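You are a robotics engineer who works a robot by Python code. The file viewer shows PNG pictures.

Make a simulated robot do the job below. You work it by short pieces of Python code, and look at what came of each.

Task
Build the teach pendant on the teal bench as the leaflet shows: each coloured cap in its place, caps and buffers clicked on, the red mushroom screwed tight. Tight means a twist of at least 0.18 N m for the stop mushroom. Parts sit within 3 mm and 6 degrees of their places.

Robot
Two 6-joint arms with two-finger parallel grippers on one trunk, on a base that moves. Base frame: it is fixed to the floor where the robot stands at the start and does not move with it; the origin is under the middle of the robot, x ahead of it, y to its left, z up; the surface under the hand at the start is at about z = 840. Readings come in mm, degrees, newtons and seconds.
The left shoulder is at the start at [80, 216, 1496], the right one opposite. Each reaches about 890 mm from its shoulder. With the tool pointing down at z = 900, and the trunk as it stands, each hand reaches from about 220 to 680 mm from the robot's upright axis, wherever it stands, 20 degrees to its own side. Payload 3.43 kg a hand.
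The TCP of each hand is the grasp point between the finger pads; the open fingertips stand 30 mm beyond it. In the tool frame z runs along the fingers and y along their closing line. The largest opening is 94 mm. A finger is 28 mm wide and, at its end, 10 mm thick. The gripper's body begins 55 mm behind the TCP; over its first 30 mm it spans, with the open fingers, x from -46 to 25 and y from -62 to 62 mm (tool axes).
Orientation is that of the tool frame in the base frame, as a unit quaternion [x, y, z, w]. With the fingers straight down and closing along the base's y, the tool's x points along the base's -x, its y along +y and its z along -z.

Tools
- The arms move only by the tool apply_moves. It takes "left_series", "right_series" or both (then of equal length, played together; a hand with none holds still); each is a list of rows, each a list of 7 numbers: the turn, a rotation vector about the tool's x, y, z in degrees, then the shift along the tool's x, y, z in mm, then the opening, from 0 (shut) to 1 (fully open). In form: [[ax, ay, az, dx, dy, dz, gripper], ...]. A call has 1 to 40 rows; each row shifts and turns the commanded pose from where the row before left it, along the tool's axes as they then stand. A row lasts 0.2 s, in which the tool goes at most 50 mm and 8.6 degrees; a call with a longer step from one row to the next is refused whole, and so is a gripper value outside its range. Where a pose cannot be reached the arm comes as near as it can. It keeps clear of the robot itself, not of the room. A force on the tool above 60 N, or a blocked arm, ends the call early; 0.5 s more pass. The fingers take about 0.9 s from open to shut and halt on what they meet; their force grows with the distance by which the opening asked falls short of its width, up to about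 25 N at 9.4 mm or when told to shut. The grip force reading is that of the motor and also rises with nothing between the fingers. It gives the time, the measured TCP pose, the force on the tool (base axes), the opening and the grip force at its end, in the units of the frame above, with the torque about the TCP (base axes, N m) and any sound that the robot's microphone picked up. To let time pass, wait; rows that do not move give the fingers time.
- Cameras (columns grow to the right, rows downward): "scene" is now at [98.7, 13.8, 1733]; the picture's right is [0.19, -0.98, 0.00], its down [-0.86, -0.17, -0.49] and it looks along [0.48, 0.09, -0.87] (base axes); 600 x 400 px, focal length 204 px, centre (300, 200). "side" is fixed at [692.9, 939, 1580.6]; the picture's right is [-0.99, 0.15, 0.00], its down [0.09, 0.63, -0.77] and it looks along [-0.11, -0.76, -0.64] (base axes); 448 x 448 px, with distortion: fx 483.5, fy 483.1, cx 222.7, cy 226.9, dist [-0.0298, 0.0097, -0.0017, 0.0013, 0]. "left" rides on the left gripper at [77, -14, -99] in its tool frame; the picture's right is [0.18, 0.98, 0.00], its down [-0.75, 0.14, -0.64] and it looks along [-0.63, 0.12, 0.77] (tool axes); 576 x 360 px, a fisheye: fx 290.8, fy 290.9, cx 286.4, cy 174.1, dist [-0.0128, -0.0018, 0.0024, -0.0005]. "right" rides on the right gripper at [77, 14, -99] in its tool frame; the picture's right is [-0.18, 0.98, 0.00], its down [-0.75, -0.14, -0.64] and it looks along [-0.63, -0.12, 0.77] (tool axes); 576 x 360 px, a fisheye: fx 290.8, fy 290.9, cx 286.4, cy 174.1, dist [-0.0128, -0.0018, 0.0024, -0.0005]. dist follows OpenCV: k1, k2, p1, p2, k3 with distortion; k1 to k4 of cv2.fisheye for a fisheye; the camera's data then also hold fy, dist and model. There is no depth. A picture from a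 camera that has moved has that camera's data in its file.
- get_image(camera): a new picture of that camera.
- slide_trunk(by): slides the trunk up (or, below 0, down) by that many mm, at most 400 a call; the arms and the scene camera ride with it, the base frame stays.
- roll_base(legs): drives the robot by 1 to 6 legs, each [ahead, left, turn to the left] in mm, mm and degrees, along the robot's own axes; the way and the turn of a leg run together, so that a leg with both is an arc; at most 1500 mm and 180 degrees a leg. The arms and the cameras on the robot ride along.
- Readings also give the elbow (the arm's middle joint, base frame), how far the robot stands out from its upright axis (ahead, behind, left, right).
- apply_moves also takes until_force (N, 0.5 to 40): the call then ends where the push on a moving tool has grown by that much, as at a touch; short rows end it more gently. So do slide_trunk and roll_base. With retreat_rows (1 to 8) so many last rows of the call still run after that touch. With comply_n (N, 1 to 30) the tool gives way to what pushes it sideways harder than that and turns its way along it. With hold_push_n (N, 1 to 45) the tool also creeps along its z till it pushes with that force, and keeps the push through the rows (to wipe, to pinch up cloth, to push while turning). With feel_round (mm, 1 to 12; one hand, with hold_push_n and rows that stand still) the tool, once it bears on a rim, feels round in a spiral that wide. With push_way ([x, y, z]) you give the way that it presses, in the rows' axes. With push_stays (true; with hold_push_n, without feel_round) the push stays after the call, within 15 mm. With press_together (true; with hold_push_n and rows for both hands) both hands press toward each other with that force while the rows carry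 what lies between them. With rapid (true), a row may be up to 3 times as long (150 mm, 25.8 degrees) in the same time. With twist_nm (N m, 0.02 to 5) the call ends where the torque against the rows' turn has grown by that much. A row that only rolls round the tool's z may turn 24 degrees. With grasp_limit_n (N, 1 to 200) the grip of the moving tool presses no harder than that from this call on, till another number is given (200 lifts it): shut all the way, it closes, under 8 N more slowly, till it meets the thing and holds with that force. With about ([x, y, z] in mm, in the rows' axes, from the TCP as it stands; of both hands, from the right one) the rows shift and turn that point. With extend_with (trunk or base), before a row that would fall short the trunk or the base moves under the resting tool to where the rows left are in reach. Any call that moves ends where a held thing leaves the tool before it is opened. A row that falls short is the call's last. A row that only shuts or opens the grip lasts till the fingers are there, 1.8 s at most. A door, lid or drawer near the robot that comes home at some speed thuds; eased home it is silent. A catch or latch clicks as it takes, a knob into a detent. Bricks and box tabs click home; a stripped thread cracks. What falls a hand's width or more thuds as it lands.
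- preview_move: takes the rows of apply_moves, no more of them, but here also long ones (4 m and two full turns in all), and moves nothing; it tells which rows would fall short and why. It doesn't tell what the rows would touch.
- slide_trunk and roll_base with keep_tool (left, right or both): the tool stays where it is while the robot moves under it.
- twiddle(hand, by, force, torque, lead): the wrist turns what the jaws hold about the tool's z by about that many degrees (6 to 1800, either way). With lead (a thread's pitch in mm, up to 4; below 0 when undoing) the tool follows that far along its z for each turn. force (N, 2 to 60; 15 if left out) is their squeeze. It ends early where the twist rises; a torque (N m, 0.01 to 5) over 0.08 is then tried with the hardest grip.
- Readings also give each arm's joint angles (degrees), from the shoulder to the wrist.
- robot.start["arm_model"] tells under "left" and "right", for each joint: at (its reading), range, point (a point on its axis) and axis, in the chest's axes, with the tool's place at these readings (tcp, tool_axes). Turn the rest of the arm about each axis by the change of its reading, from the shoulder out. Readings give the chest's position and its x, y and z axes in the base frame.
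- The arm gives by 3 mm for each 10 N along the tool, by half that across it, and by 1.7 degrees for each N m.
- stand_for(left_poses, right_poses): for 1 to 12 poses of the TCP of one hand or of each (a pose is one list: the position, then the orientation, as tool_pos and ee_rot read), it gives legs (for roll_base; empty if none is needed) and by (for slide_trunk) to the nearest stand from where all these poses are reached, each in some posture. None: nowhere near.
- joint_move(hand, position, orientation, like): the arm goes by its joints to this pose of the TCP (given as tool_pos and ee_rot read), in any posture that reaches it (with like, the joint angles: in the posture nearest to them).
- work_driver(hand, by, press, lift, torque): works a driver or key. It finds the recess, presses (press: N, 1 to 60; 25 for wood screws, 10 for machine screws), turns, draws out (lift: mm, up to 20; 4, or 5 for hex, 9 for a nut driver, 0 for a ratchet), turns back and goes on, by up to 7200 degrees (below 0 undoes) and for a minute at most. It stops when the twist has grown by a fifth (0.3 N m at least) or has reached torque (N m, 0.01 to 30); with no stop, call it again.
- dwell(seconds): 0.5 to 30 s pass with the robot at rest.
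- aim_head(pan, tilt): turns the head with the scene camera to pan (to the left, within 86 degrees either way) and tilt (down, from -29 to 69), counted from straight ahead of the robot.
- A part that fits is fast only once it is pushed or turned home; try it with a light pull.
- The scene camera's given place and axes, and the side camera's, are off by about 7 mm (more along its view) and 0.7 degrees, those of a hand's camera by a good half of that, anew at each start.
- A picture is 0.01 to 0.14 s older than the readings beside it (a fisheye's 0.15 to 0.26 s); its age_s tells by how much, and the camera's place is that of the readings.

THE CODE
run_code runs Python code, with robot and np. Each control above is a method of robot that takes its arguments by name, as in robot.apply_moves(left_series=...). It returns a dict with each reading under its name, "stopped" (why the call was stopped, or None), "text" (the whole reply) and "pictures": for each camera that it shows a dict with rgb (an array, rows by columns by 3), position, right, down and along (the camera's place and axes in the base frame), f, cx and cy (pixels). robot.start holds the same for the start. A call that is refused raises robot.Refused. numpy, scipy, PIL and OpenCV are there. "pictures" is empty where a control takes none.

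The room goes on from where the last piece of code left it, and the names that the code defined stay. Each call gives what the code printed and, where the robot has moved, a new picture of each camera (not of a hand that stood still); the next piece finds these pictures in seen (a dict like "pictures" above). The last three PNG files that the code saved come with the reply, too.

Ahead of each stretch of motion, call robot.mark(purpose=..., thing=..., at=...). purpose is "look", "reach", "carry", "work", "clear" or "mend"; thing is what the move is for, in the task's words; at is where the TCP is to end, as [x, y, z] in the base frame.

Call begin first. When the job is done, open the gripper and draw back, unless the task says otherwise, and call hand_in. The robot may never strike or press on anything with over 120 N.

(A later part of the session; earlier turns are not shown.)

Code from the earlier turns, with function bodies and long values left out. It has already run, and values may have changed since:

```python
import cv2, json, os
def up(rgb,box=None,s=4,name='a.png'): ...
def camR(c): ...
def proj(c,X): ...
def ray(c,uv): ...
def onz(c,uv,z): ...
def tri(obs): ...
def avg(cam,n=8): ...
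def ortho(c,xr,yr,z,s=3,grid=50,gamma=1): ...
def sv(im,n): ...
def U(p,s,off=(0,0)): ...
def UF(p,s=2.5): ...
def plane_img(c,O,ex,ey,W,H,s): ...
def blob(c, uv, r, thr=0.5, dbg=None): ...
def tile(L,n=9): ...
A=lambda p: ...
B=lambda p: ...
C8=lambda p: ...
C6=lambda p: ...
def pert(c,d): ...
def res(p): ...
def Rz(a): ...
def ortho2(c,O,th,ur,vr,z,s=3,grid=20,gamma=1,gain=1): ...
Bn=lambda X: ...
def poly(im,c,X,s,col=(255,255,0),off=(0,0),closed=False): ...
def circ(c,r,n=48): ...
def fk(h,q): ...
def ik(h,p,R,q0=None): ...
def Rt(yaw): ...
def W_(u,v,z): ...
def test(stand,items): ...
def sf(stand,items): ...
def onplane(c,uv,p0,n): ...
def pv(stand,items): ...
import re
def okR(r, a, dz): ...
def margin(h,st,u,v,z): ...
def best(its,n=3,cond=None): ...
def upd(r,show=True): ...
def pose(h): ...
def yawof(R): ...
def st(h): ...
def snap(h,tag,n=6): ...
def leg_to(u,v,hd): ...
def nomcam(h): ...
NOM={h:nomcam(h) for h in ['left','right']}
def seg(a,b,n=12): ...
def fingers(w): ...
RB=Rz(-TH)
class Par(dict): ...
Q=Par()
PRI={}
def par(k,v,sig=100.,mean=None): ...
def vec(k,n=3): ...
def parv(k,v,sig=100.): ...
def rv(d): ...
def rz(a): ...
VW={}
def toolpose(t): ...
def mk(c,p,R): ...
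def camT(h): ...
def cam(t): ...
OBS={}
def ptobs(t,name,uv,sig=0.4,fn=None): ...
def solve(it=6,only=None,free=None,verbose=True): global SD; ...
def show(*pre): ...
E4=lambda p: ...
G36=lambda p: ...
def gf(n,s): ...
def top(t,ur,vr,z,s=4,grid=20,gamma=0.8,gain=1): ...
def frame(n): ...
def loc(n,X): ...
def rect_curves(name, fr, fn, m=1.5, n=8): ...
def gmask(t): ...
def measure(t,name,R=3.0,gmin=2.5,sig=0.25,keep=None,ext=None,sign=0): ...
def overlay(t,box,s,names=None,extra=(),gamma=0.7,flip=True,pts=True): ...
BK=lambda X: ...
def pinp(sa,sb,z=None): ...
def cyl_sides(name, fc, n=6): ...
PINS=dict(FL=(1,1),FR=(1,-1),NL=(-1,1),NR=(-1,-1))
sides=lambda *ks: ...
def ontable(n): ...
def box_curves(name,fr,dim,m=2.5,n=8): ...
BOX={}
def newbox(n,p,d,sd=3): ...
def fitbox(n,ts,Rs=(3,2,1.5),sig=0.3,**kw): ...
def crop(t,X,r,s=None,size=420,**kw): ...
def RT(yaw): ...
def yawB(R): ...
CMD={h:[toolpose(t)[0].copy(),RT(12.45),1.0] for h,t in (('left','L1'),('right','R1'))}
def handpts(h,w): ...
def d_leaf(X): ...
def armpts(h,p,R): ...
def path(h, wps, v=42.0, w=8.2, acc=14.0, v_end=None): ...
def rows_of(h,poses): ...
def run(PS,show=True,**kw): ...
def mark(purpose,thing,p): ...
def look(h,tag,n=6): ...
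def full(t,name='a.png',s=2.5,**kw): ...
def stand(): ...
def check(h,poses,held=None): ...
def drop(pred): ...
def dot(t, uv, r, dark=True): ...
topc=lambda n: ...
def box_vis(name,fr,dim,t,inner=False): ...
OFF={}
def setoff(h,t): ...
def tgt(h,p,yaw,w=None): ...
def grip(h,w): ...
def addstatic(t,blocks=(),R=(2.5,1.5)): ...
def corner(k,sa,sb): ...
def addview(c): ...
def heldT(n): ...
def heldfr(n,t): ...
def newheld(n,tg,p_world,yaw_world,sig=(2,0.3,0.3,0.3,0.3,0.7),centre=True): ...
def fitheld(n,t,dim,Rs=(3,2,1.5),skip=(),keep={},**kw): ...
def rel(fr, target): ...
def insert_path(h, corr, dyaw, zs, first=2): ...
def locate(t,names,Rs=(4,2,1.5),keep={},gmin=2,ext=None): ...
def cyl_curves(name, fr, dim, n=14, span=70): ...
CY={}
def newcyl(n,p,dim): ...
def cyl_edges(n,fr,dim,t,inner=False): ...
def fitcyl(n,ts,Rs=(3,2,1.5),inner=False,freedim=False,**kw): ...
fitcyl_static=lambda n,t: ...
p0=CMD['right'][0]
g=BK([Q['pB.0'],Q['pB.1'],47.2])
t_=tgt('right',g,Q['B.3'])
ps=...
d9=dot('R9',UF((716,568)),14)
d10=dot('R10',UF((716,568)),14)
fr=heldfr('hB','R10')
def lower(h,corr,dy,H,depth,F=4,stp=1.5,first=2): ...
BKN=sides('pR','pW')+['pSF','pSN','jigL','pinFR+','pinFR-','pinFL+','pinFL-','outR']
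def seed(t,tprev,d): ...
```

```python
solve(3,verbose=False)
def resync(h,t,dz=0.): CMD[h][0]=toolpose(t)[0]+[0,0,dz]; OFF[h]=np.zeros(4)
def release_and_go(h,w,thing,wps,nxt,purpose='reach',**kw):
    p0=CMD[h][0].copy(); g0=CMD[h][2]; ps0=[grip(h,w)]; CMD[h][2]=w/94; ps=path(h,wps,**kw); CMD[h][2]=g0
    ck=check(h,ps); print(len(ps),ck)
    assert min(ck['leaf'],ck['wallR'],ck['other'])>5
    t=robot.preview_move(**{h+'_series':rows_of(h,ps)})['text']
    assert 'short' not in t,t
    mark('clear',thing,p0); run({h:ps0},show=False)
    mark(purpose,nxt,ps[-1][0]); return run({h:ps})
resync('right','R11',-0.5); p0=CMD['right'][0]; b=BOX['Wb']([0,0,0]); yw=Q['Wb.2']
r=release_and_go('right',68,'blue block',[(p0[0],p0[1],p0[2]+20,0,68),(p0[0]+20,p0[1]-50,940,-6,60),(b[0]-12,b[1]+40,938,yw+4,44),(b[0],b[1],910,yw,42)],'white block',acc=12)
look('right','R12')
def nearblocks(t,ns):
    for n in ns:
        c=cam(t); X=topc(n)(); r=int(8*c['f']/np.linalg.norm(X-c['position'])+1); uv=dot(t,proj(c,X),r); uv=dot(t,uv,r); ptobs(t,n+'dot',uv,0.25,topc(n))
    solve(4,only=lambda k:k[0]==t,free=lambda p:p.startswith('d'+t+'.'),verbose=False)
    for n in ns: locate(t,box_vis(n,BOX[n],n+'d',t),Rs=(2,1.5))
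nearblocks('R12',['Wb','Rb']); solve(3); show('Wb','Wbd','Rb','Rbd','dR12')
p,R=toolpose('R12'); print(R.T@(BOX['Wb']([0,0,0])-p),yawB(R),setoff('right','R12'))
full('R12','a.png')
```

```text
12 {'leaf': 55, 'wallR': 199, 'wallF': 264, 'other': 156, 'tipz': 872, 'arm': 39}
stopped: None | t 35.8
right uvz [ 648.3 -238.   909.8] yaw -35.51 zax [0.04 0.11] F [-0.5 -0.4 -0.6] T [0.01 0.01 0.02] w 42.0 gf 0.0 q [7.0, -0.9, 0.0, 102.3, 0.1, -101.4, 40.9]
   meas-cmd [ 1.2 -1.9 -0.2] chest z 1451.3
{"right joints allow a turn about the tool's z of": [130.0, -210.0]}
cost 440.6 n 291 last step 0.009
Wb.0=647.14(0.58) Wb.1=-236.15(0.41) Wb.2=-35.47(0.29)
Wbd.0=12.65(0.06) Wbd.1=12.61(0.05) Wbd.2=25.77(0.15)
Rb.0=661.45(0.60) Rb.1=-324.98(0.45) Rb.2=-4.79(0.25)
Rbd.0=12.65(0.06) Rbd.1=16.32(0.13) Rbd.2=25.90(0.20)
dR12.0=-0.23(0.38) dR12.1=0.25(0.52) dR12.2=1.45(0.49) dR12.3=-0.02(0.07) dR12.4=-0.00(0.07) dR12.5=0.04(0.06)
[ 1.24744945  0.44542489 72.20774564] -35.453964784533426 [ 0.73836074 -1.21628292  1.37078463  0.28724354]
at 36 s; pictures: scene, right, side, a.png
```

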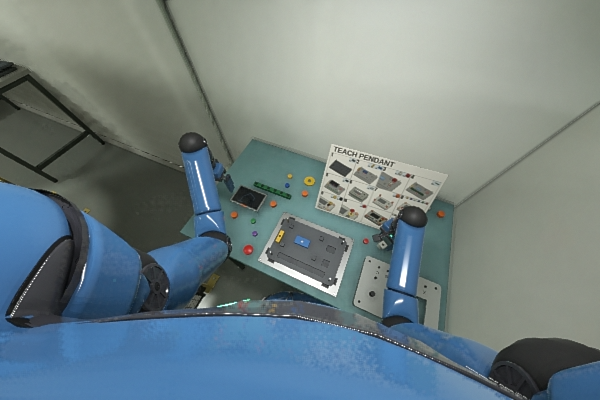

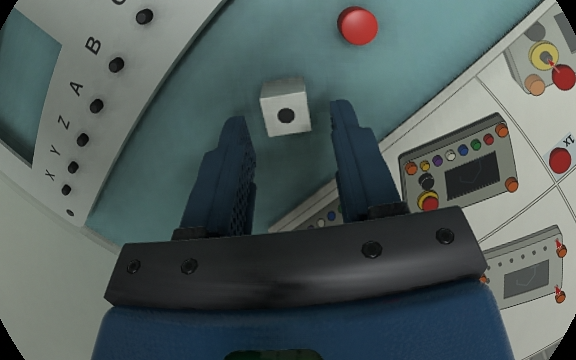

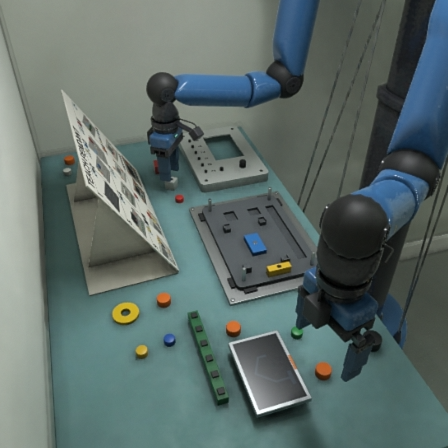

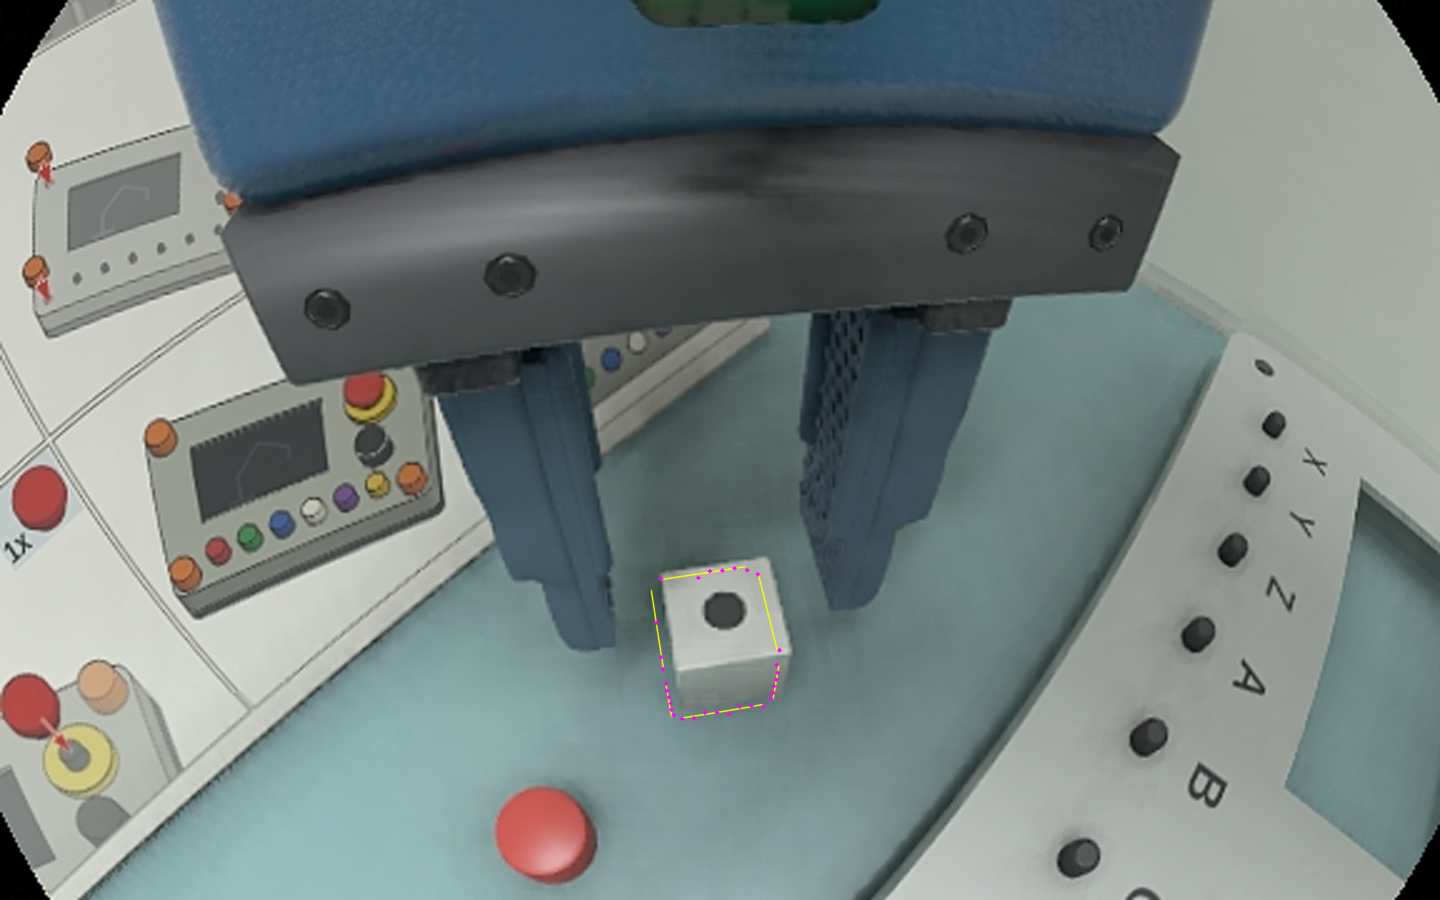

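```python
drop(lambda k:k[0]=='R12')
for i in range(6): Q[f'dR12.{i}']=0
for t in VW:
    if VW[t]['hand'] in NOM:
        for i in range(3): PRI[f'd{t}.{i}']=(0,1.3)
solve(3)
ptobs('R12','Wbdot',dot('R12',UF((724,610)),13),0.25,topc('Wb'))
solve(6,only=lambda k:k[0]=='R12',free=lambda p:p.startswith('dR12.'),verbose=False)
locate('R12',box_vis('Wb',BOX['Wb'],'Wbd','R12')+['WbtN'],Rs=(2,1.5))
drop(lambda k:k[1]=='rcap' or k==('same','ycap'))
newcyl('Cr',onz(cam('R12'),UF((543,831)),Q['tz']+11),'capd'); fitcyl('Cr',['R12']); fitcyl('Cr',['R0','R10','R11','R1'],Rs=(2.5,1.5))
solve(5); show('Wb','Wbd','Cr','capd','dR12','tz','heright','B')
p,R=toolpose('R12'); print(R.T@(BOX['Wb']([0,0,0])-p),yawB(R),setoff('right','R12'))
sv(np.hstack([overlay('R12',(240,0,400,150),5),cv2.resize(np.vstack([crop(t,CY['Cr'][0]([0,0,5]),20,size=250) for t in('R0','R10','R11')]),(250,750))]),'a.png')
for t in VW:
    if VW[t]['hand']=='right': print(t,vec('d'+t).round(1), (toolpose(t)[0]-VW[t]['cmd'][0]).round(1) if 'cmd' in VW[t] else '', (toolpose(t)[0]-RB@VW[t]['tp']).round(1))
```

```text
cost 395.7 n 285 last step 0.007
cost 435.9 n 290 last step 0.01
Wb.0=646.52(0.68) Wb.1=-236.58(0.51) Wb.2=-36.08(0.29)
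Wbd.0=12.67(0.05) Wbd.1=12.70(0.05) Wbd.2=25.70(0.14)
Cr.0=640.68(0.66) Cr.1=-172.96(0.47)
capd.0=10.67(0.06) capd.1=11.23(0.22)
dR12.0=-0.16(0.46) dR12.1=2.98(0.61) dR12.2=1.39(0.51) dR12.3=0.01(0.07) dR12.4=0.03(0.07) dR12.5=0.02(0.06)
tz=839.23(0.54)
heright.0=-0.15(0.59) heright.1=-1.29(0.17) heright.2=-0.61(0.48) heright.3=0.30(0.04) heright.4=0.01(0.06) heright.5=-0.15(0.06)
B.0=506.83(0.66) B.1=37.44(0.39) B.2=858.43(0.56) B.3=0.07(0.06)
[-6.67423393e-02 -2.53724854e+00  7.20755051e+01] -35.474412579566966 [0.81726381 1.51491052 1.31044348 0.26679575]
R0 [ 0.2  0.2 -0.1]  [ 0.1  0.3 -0.3]
R1 [ 0.6 -0.  -1. ]  [ 0.9  0.4 -1. ]
R2 [-0.8  0.  -0.5]  [-0.8 -0.5 -0.2]
R3 [ 0.1 -1.  -0.7]  [ 0.4 -1.1 -0.9]
R4 [ 0.5 -1.3  2.2]  [ 0.1 -1.3  2.7]
R5 [ 0.5  0.5 -1.7] [ 1.2  1.  -1.7] [ 1.2  1.  -1.7]
R6 [-0.7 -0.1 -0.3] [-0.9  0.2  0.3] [-0.9  0.2  0.3]
R7 [ 0.2 -0.8 -0.6] [ 0.5 -0.7  0.2] [ 0.5 -0.7  0.2]
R8 [-2.2 -0.7  0.7] [ 0.1  0.2 -0. ] [-2.3 -0.5  1.3]
R9 [ 0.7 -0.4 -0.6] [ 1.9 -0.8  1.1] [ 0.7 -0.5 -1. ]
R10 [ 0.4 -0.4  3.4] [-0.2  0.7  3.5] [ 0.6 -0.4  3.6]
R11 [ 0.  -0.5 -0.4] [0.3 0.4 2.1] [ 0.7 -0.3  0.4]
R12 [-0.2  3.   1.4] [0.8 1.5 1.3] [-0.4  3.4  1.5]
at 36 s; pictures: a.png
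```

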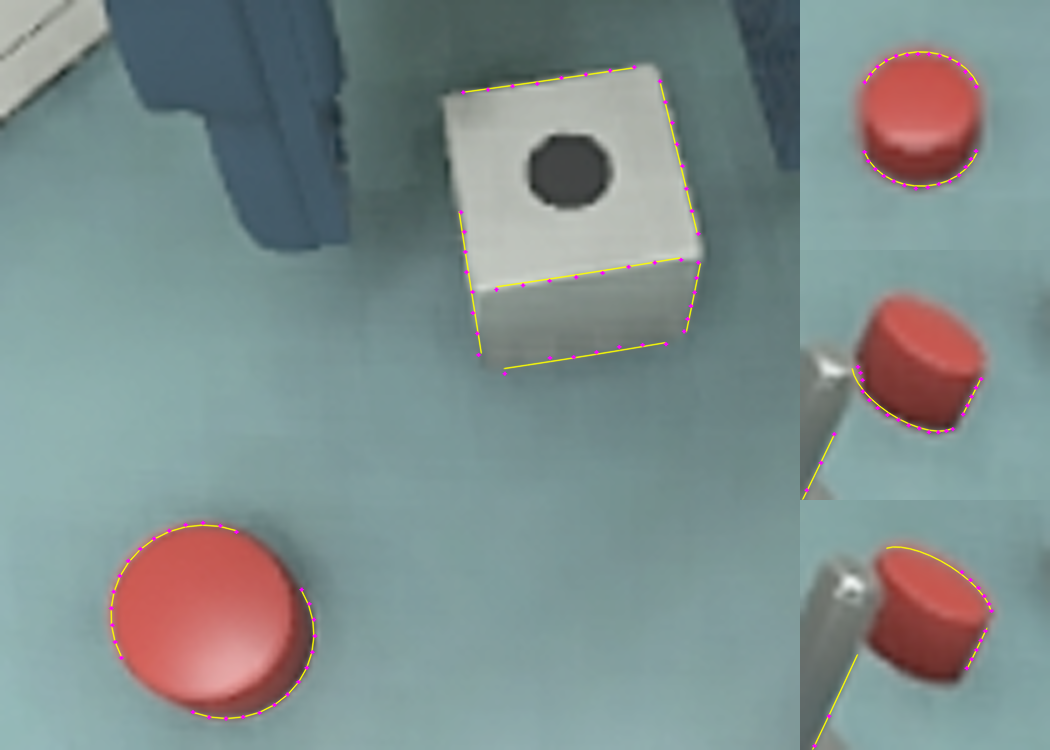

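```python
for t in ('R2','R4','R8','R10','R12'):
    for i in range(3): PRI[f'd{t}.{i}']=(0,3.0)
solve(4); show('Wb','B','tz','heright','pB','out','Bbd')
def still(ps,n=2): return list(ps)+[ps[-1]]*n
def grasp(h,g,yaw,w,thing,**kw):
    ps=path(h,[tgt(h,g+np.array([0,0,10]),yaw,w),tgt(h,g,yaw,w)],v=16,acc=6); ck=check(h,ps); print(len(ps),ck)
    mark('reach',thing,g); c=(ps[-1][0],ps[-1][1],0.0)
    return run({h:ps+[c,c]},**kw)
OFF['right']=np.array([0.7,-0.4,0,0.2])
r=grasp('right',BOX['Wb']([0,0,41]),Q['Wb.2'],38,'white block')
look('right','R13'); full('R13','a.png',names=box_vis('Wb',BOX['Wb'],'Wbd','R13')+['CrcT','CrcB'])
```

```text
cost 433.7 n 290 last step 0.007
Wb.0=646.50(0.76) Wb.1=-236.14(0.60) Wb.2=-36.09(0.29)
B.0=507.12(0.72) B.1=37.55(0.44) B.2=858.97(0.60) B.3=0.05(0.06)
tz=839.79(0.59)
heright.0=-0.59(0.61) heright.1=-1.28(0.18) heright.2=-0.38(0.49) heright.3=0.29(0.04) heright.4=0.02(0.06) heright.5=-0.13(0.06)
pB.0=19.51(0.10) pB.1=30.11(0.10) pB.2=16.59(0.05) pB.3=30.63(0.06)
out.0=96.38(0.17) out.1=139.93(0.22)
Bbd.0=15.91(0.10) Bbd.1=29.67(0.14) Bbd.2=16.39(0.25)
4 {'leaf': 45, 'wallR': 199, 'wallF': 265, 'other': 433, 'tipz': 851, 'arm': 70}
stopped: None | t 37.8
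right uvz [ 647.3 -236.7  881.6] yaw -36.43 zax [0. 0.] F [-0.2 -0.1  0.2] T [ 0.02 -0.02  0.  ] w 24.9 gf 25.2 q [6.8, -1.1, 0.0, 97.4, 0.0, -96.2, 42.0]
   meas-cmd [ 1.5 -0.9  0.8] chest z 1451.3
{'left_mean force': [-0.19, 0.32, -0.56], 'right_mean force': [0.15, 0.09, 0.77], "right joints allow a turn about the tool's z of": [130.0, -210.0]}
at 38 s; pictures: scene, right, side, a.png
```

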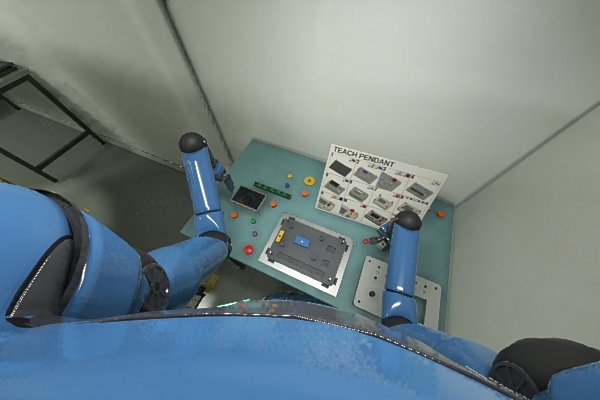

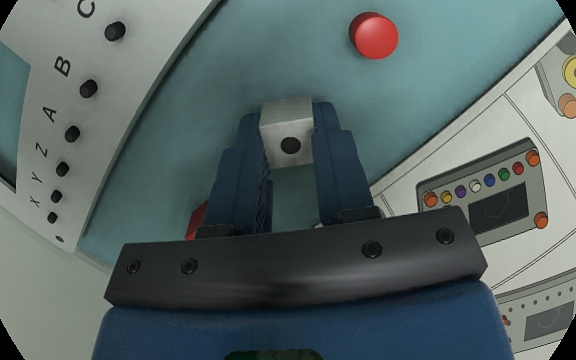

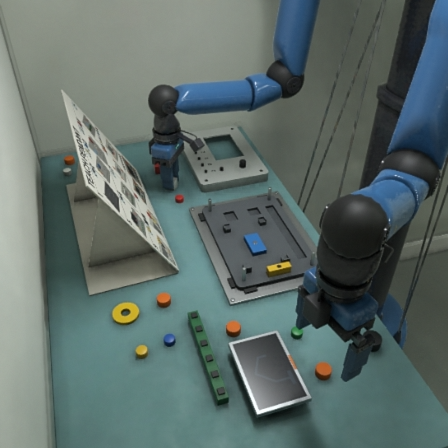

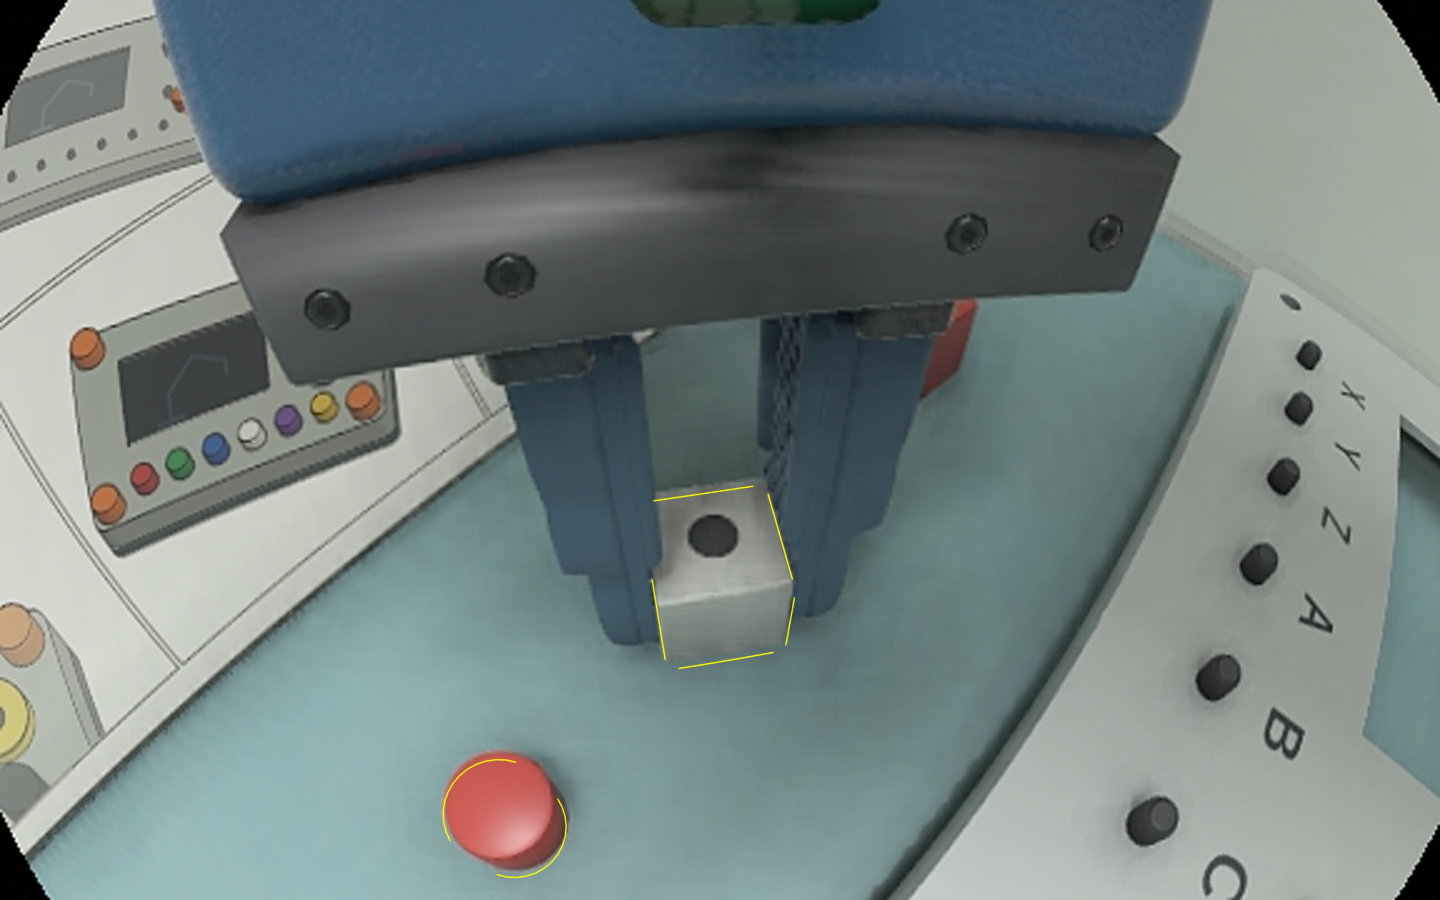

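```python
locate('R13',['CrcT','CrcB'],Rs=(5,2.5,1.5))
def heldbox(n,t,blk,x0,z0,uv,skip=('tL','tR','bL','bR'),r=13):
    parv(n,[x0,0,z0,0,0,0],(2,0.3,1.5,0.3,0.3,0.4)); dim=blk+'d'
    ptobs(t,n+t+'dot',dot(t,dot(t,uv,r),r),0.3,lambda:heldfr(n,t)([0,0,Q[dim+'.2']]))
    OBS[(t,n+'ontable')]=lambda:np.array([(heldfr(n,t)([0,0,0])[2]-Q['tz'])/0.3])
    solve(4,only=lambda k:k[0]==t and k[1].startswith(n),free=lambda p:p.startswith(n+'.'),verbose=False)
    fitheld(n,t,dim,Rs=(2,1.5),skip=skip); measure(t,n+t+'tN',1.5)
heldbox('hW','R13','Wb',0,41,UF((713,536))); solve(4); show('hW','dR13'); print(setoff('right','R13'))
sv(overlay('R13',(240,0,400,170),5),'b.png')
p0=CMD['right'][0]; g=BK([Q['pW.0']+Q['hW.0'],Q['pW.1'],Q['hW.2']+8]); t_=tgt('right',g,Q['B.3'])
ps=path('right',[(p0[0]-2,p0[1]+2,p0[2]+24,-35),(575,-160,938,-18),(t_[0]+10,t_[1]-12,934,-1),(t_[0],t_[1],t_[2]+12,t_[3]),t_],acc=11)
print(len(ps),check('right',ps))
mark('carry','white block',g)
r=run({'right':still(ps)})
look('right','R14'); full('R14','a.png',names=sides('pW','pR','pS','pB','out','jig'))
```

```text
cost 451.6 n 302 last step 0.036
hW.0=-0.18(0.56) hW.1=-0.01(0.16) hW.2=40.99(0.53) hW.3=0.01(0.26) hW.4=0.08(0.25) hW.5=-0.66(0.25)
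dR13.0=-0.48(0.48) dR13.1=0.83(0.56) dR13.2=-0.83(0.52) dR13.3=-0.00(0.07) dR13.4=-0.00(0.07) dR13.5=0.00(0.07)
[ 1.23916626 -0.05017028  0.07940518 -0.1051619 ]
10 {'leaf': 51, 'wallR': 175, 'wallF': 266, 'other': 242, 'tipz': 862, 'arm': 40}
stopped: None | t 40.3
right uvz [484.  -51.9 909.7] yaw 0.14 zax [-0.14 -0.33] F [0.1 1.1 0.2] T [0.01 0.05 0.  ] w 25.1 gf 24.6 q [-37.6, -10.7, 0.0, 112.1, -0.1, -101.7, 50.1]
   meas-cmd [ 0.7 -1.3  1.7] chest z 1451.3
{'left_mean force': [0.11, -0.05, 0.28], 'right_mean force': [0.4, 0.32, -0.24], "right joints allow a turn about the tool's z of": [120.0, -220.0]}
at 40 s; pictures: scene, right, side, b.png, a.png
```

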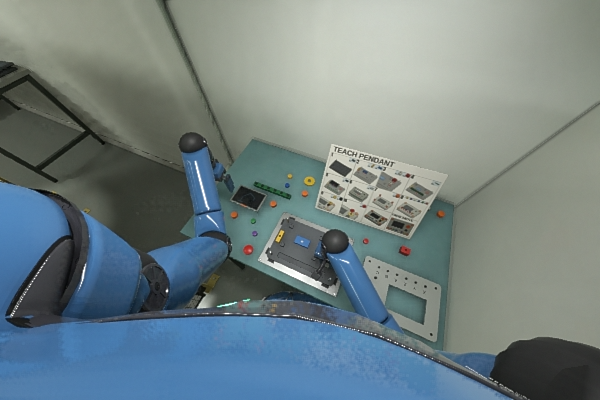

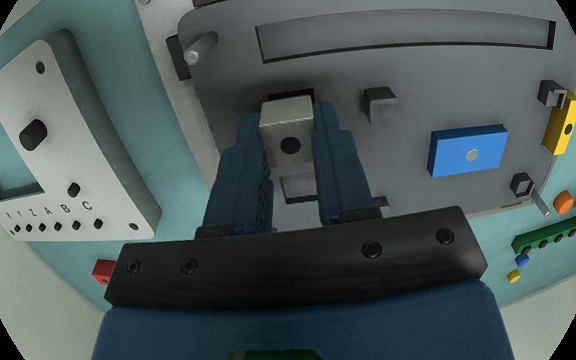

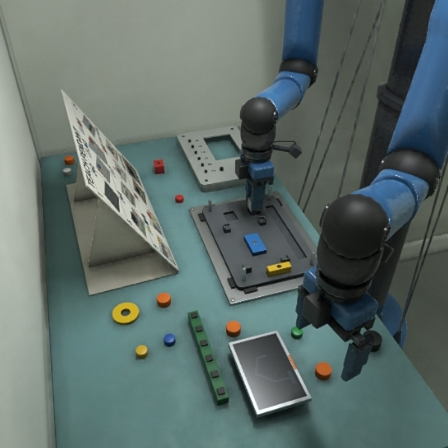

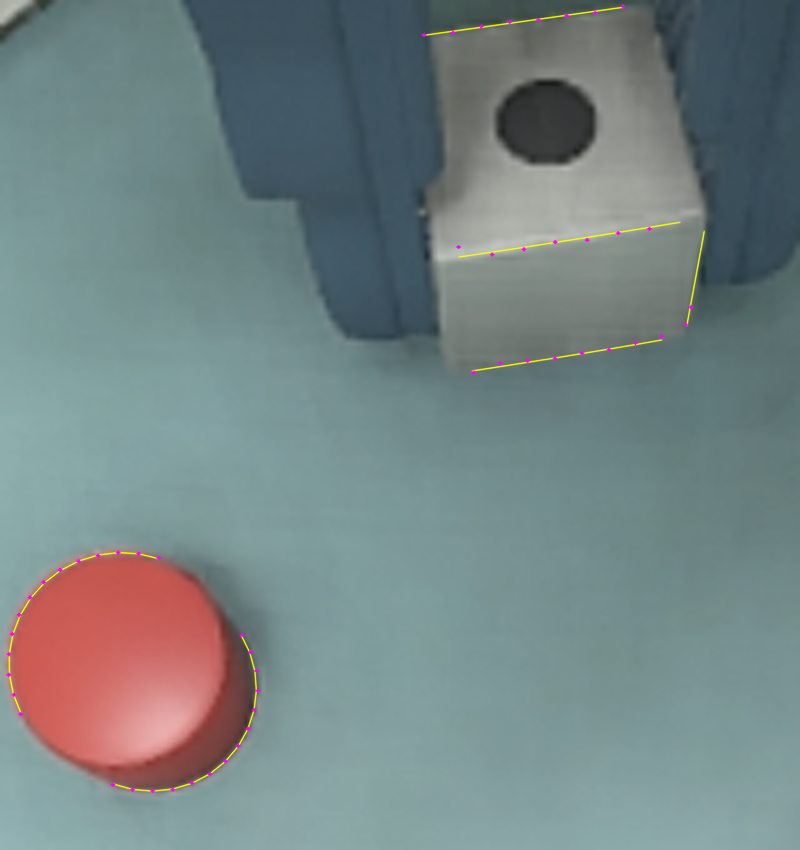

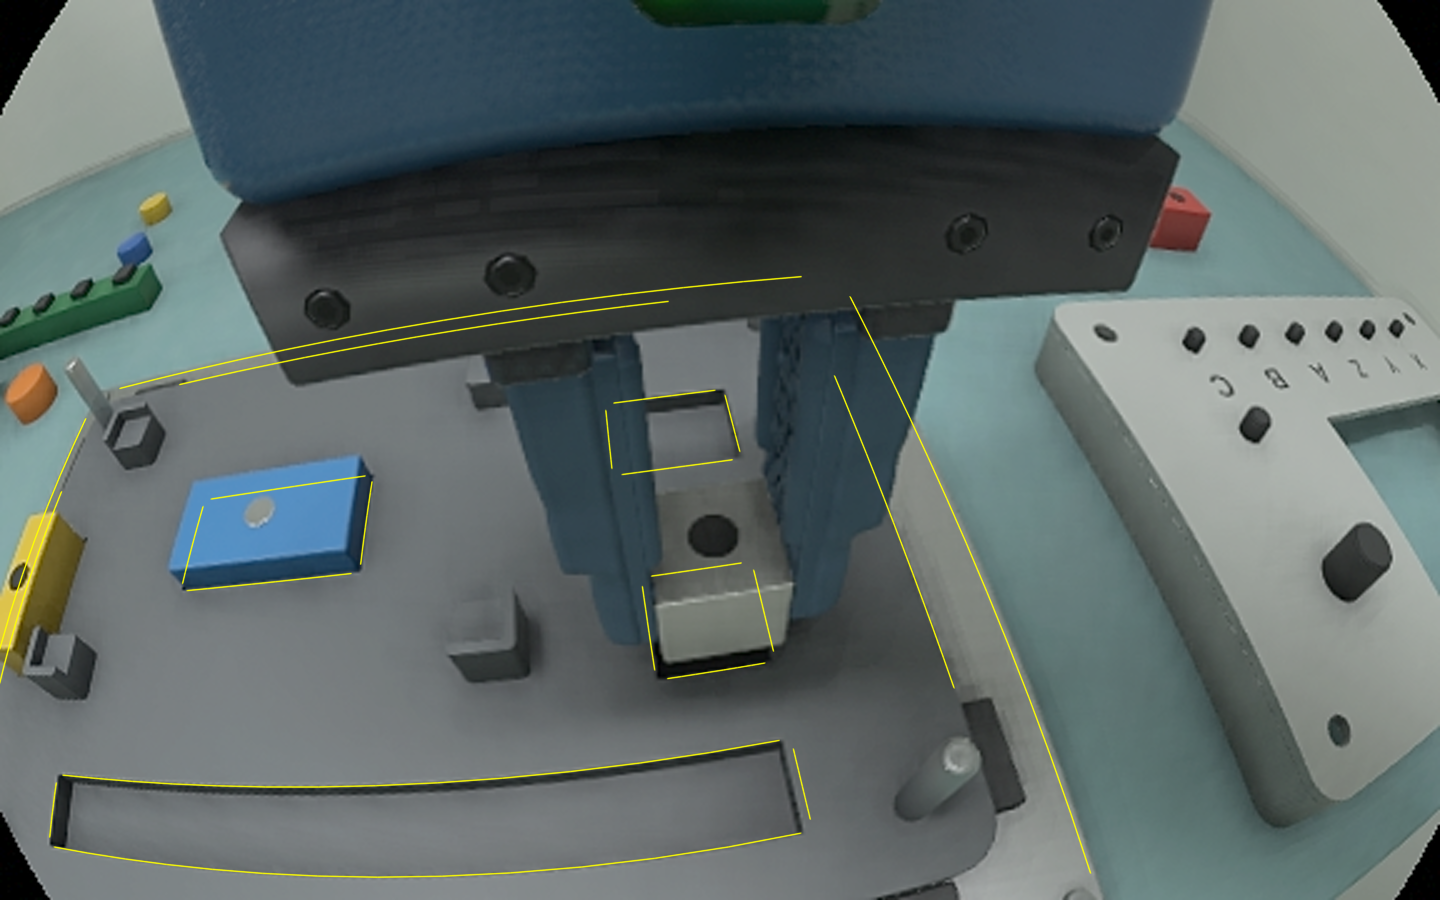

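```python
drop(lambda k:k[1]=='pSR'); Q['pS.1']+=1.2; Q['pS.3']-=1.2
locate('R14',['pSF','pSN','pSL','pWN','pRF','pRN','pRR','outR','jigR','pinNR+','pinNR-'],Rs=(2.5,1.5),keep={'pRF':lambda i:i<5,'pRN':lambda i:i<5})
measure('R14','pSR',2.5)
for t in ('R10','R11'): measure(t,'pSR',2)
ptobs('R14','hWR14dot',dot('R14',UF((713,536)),13),0.3,lambda:heldfr('hW','R14')([0,0,Q['Wbd.2']]))
fr=heldfr('hW','R14'); box_curves('hWR14',fr,'Wbd')
for e in ('bN','tN','vNR'): measure('R14','hWR14'+e,1.5)
solve(4); show('hW','pS','pin','B','dR14')
d,dy,tl=rel(fr,BK([Q['pW.0'],Q['pW.1'],0])); print(d,dy,tl,setoff('right','R14'))
sv(overlay('R14',(150,0,400,220),5),'a.png')
print(sorted([(round(float(np.sqrt(np.mean(OBS[k]()**2))*getattr(OBS[k],'sg',.4)),2),k) for k in OBS if k[0] in('R14',)],reverse=True)[:5])
```

```text
cost 501.4 n 308 last step 0.048
hW.0=0.02(0.55) hW.1=-0.05(0.15) hW.2=40.95(0.52) hW.3=-0.05(0.25) hW.4=0.12(0.23) hW.5=-0.02(0.21)
pS.0=-65.28(0.11) pS.1=0.19(0.07) pS.2=10.60(0.03) pS.3=98.74(0.15)
pin.0=78.25(0.12) pin.1=121.88(0.19) pin.2=32.88(0.51) pin.3=3.87(0.03)
B.0=507.03(0.61) B.1=37.37(0.37) B.2=859.02(0.55) B.3=0.05(0.06)
dR14.0=0.05(0.39) dR14.1=0.17(0.39) dR14.2=-0.12(0.38) dR14.3=0.04(0.06) dR14.4=0.02(0.06) dR14.5=-0.00(0.04)
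[-1.34208809 -1.30889922  9.80801488] -0.006936892124085908 [0.11759828 0.19241601] [ 0.22032094 -1.09687585  1.80061981 -0.05904102]
[(0.9, ('R14', 'jigR')), (0.46, ('R14', 'pinNR-')), (0.43, ('R14', 'pSN')), (0.4, ('R14', 'pinNR+')), (0.27, ('R14', 'hWR14tN'))]
at 40 s; pictures: a.png
```

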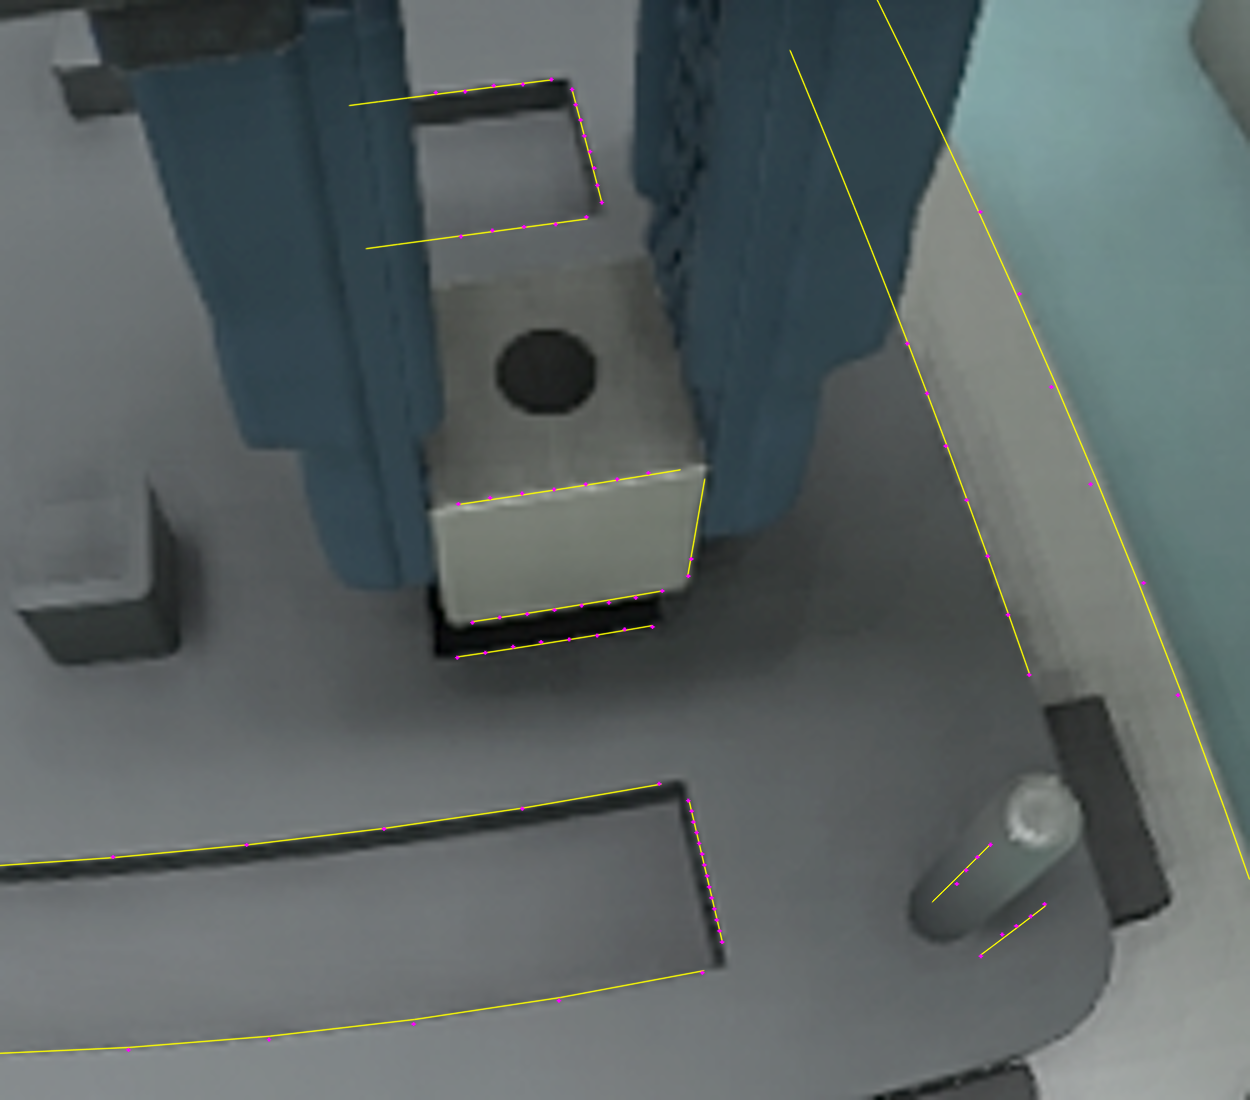

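```python
drop(lambda k:k[1].startswith('pinNR') or k==('R14','jigR'))
for k,(sa,sb) in PINS.items(): parv('P'+k,[sa*Q['pin.0'],sb*Q['pin.1']],6)
PK={v:k for k,v in PINS.items()}
def pinp(sa,sb,z=None): k=PK[(sa,sb)]; return BK([Q[f'P{k}.0'],Q[f'P{k}.1'],Q['pin.2'] if z is None else z])
ptobs('R14','pinNRtop',U((1250-1-1041,1100-1-815),5,(150,0)),0.6,lambda:pinp(-1,-1))
solve(4,only=lambda k:k[1]=='pinNRtop',free=lambda p:p.startswith('PNR'))
for R in (3,1.5):
    for t in ('R14','R10'):
        for e in '+-': measure(t,'pinNR'+e,R,gmin=2)
    solve(3)
show('PFL','PFR','PNR','pin','out','pW')
d,dy,tl=rel(fr,BK([Q['pW.0'],Q['pW.1'],0])); print(d,dy,tl)
sv(np.hstack([crop(t,pinp(-1,-1,16),25,size=500) for t in ('R14','R10')]),'b.png')
mark('carry','white block',BK([Q['pW.0'],Q['pW.1'],34.5]))
r=lower('right',-d,-dy,d[2],6.6)
look('right','R15'); seed('R15','R14',CMD['right'][0]-VW['R14']['cmd'][0])
locate('R15',['pSF','pSN','pSL','pSR','pRF','pRR','outR','pinNR+','pinNR-'],keep={'pRF':lambda i:i<5})
print(toolpose('R15')[0]-toolpose('R14')[0], rel(heldfr('hW','R15'),BK([Q['pW.0'],Q['pW.1'],0])),dot('R15',UF((713,536)),13),dot('R14',UF((713,536)),13))
full('R15','a.png')
```

```text
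cost 0.0 n 2 last step 0.002
cost 493.6 n 312 last step 0.049
cost 496.5 n 312 last step 0.019
PFL.0=78.27(0.22) PFL.1=121.71(0.23)
PFR.0=78.36(0.18) PFR.1=-122.06(0.23)
PNR.0=-75.23(0.17) PNR.1=-121.88(0.27)
pin.0=78.25(0.12) pin.1=121.88(0.19) pin.2=33.45(0.46) pin.3=3.92(0.03)
out.0=96.47(0.16) out.1=139.95(0.21)
pW.0=-22.35(0.10) pW.1=-88.00(0.16) pW.2=13.58(0.04) pW.3=13.55(0.05)
[-1.31570041 -1.31268779  9.74007506] -0.005026965851156716 [0.15638031 0.19131689]
stopped: stopped in row 9 (right hand): the force on the tool changed by as much as was asked; the commanded pose now lies on the row's line, as far along as the tool got | t 42.7
right uvz [484.3 -49.9 893.3] yaw 0.14 zax [-0.26 -0.32] F [-0.1 -0.7  0.6] T [ 0.03 -0.05 -0.04] w 25.1 gf 25.1 q [-37.5, -10.5, 0.0, 109.1, -0.1, -98.9, 50.0]
   meas-cmd [0. 0. 0.] chest z 1451.2
{"right joints allow a turn about the tool's z of": [120.0, -220.0], 'stopped in row 9 (right hand)': "the force on the tool changed by as much as was asked; the commanded pose now lies on the row's line, as far along as the tool got"}
stopped at commanded depth 16.7..18.2; rim expected at 9.7, floor at 16.3
[  1.72704534   1.09883436 -15.77030961] (array([ 0.38605253, -0.20772559, -6.03019343]), np.float64(0.002335148021679105), array([0.19179121, 0.18274211])) [290.15325286 145.00524888] [290.12059462 144.9936909 ]
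at 43 s; pictures: scene, right, side, b.png, a.png
```

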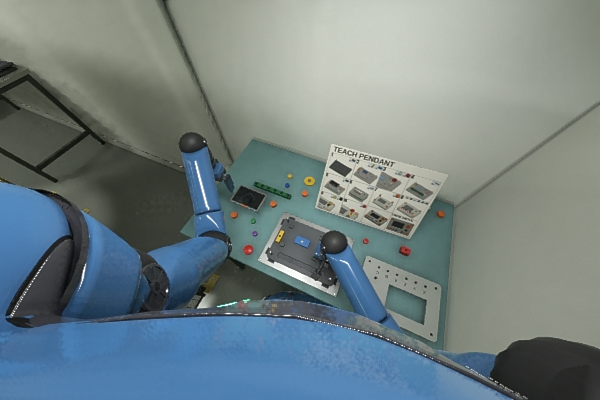

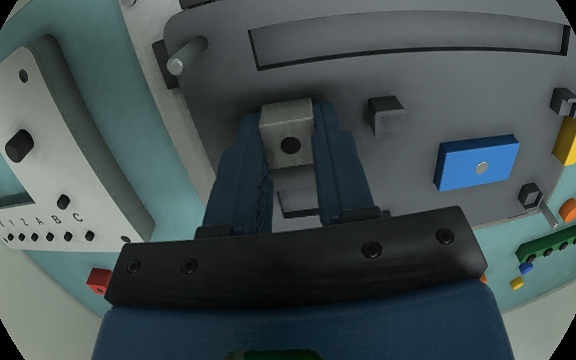

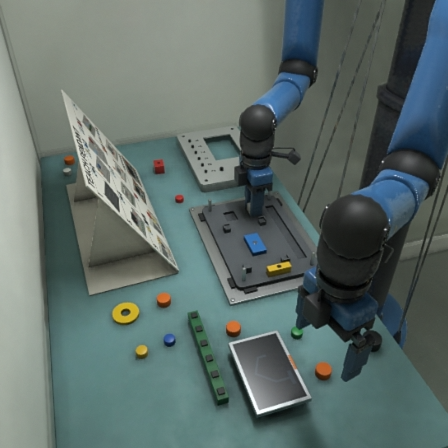

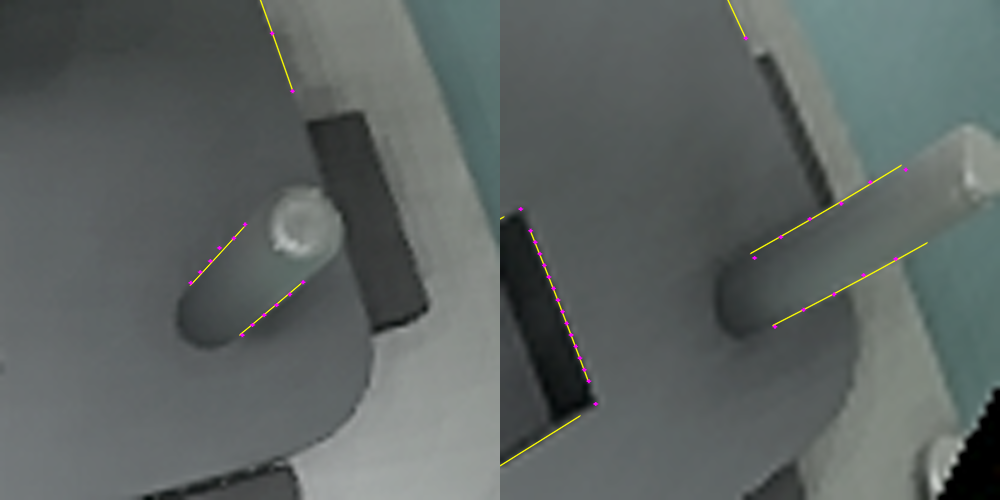

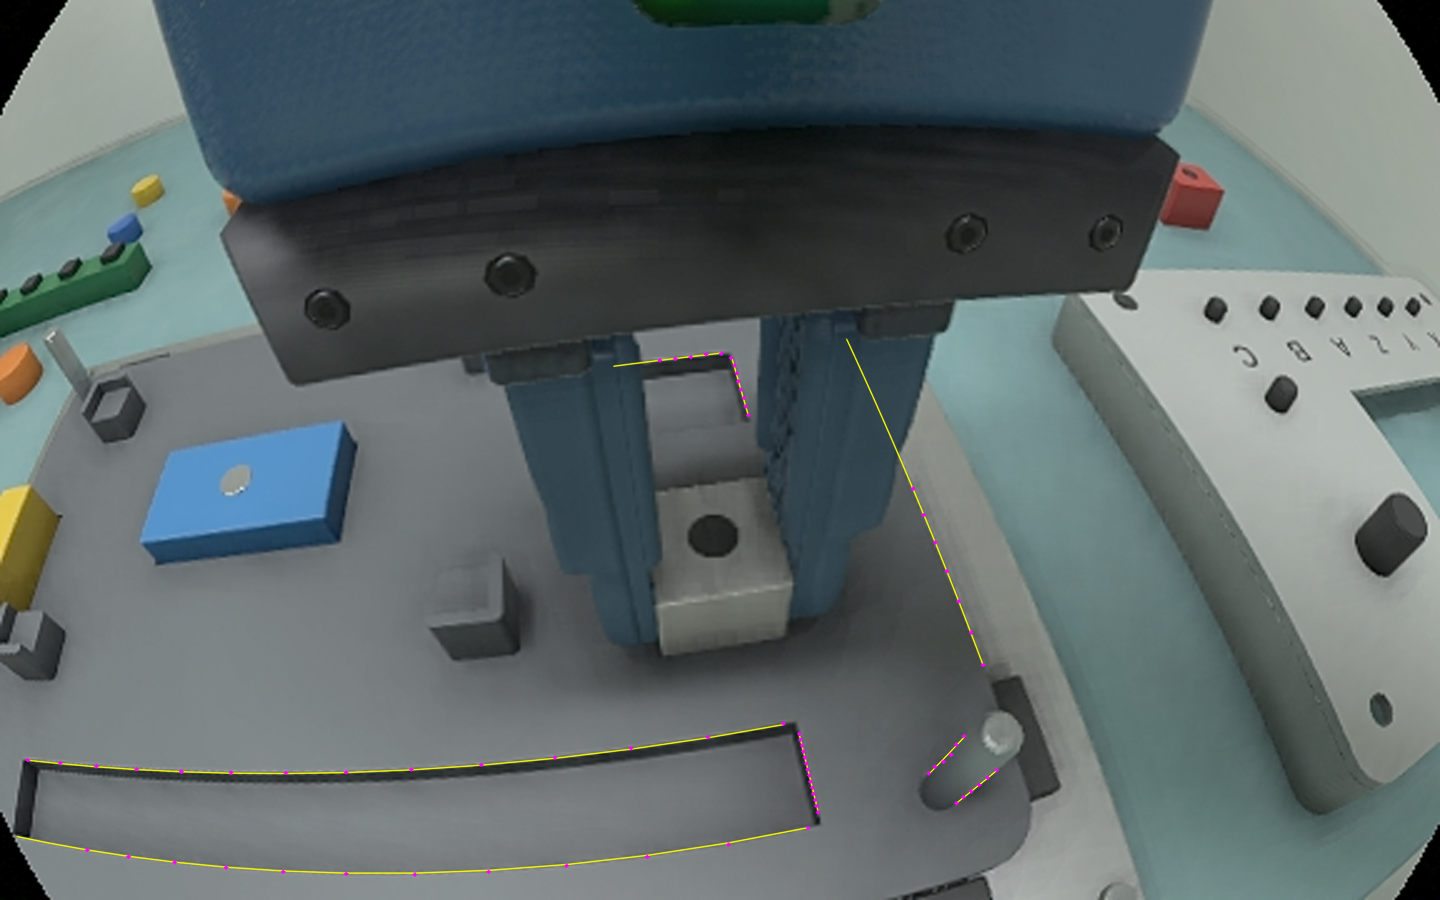

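```python
drop(lambda k:k[1]=='outN'); solve(3); show('Rb','Rbd','B','tz')
def release_and_grasp(h,w,thing,wps,g,yaw,wg,nxt,**kw):
    p0=CMD[h][0].copy(); g0=CMD[h][2]; ps0=[grip(h,w)]; CMD[h][2]=w/94
    ps=path(h,list(wps)+[tgt(h,g+np.array([0,0,24]),yaw,wg),tgt(h,g,yaw,wg)],**kw); CMD[h][2]=g0
    ck=check(h,ps); print(len(ps),ck); assert min(ck['leaf'],ck['wallR'],ck['other'])>5
    t=robot.preview_move(**{h+'_series':rows_of(h,ps)})['text']; assert 'short' not in t,t
    mark('clear',thing,p0); run({h:ps0},show=False)
    mark('reach',nxt,g); c=(ps[-1][0],ps[-1][1],0.0); return run({h:ps+[c,c]})
resync('right','R15',0); OFF['right']=np.array([0.3,0,0.3,0]); p0=CMD['right'][0]; g=BOX['Rb']([0,0,41]); yw=Q['Rb.2']
r=release_and_grasp('right',34,'white block',[(p0[0],p0[1],p0[2]+22,0,34),(p0[0]+25,p0[1]-35,938,-1,38),(g[0]-18,g[1]+28,932,yw,48)],g,yw,48,'red block',acc=10)
look('right','R16'); full('R16','a.png',names=box_vis('Rb',BOX['Rb'],'Rbd','R16')+['CrcT','CrcB'])
```

```text
cost 497.9 n 318 last step 0.011
Rb.0=660.67(0.68) Rb.1=-325.45(0.57) Rb.2=-4.85(0.25)
Rbd.0=12.65(0.06) Rbd.1=16.31(0.14) Rbd.2=25.90(0.22)
B.0=507.41(1.23) B.1=37.48(0.35) B.2=859.00(0.54) B.3=0.04(0.06)
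tz=839.79(0.53)
13 {'leaf': 45, 'wallR': 121, 'wallF': 273, 'other': 244, 'tipz': 850, 'arm': 41}
stopped: None | t 47.7
right uvz [ 659.8 -325.4  880.8] yaw -4.57 zax [ 0.09 -0.24] F [ 0.2 -0.4 -1.8] T [-0.03 -0.    0.03] w 33.2 gf 24.7 q [21.0, 1.1, 0.0, 94.7, -0.2, -95.7, -3.9]
   meas-cmd [-0.5  0.1  0.3] chest z 1451.3
{'left_mean force': [0.25, 0.22, 0.42], 'right_mean force': [0.05, -0.12, 0.0], "right joints allow a turn about the tool's z of": [170.0, -160.0]}
at 48 s; pictures: scene, right, side, a.png
```

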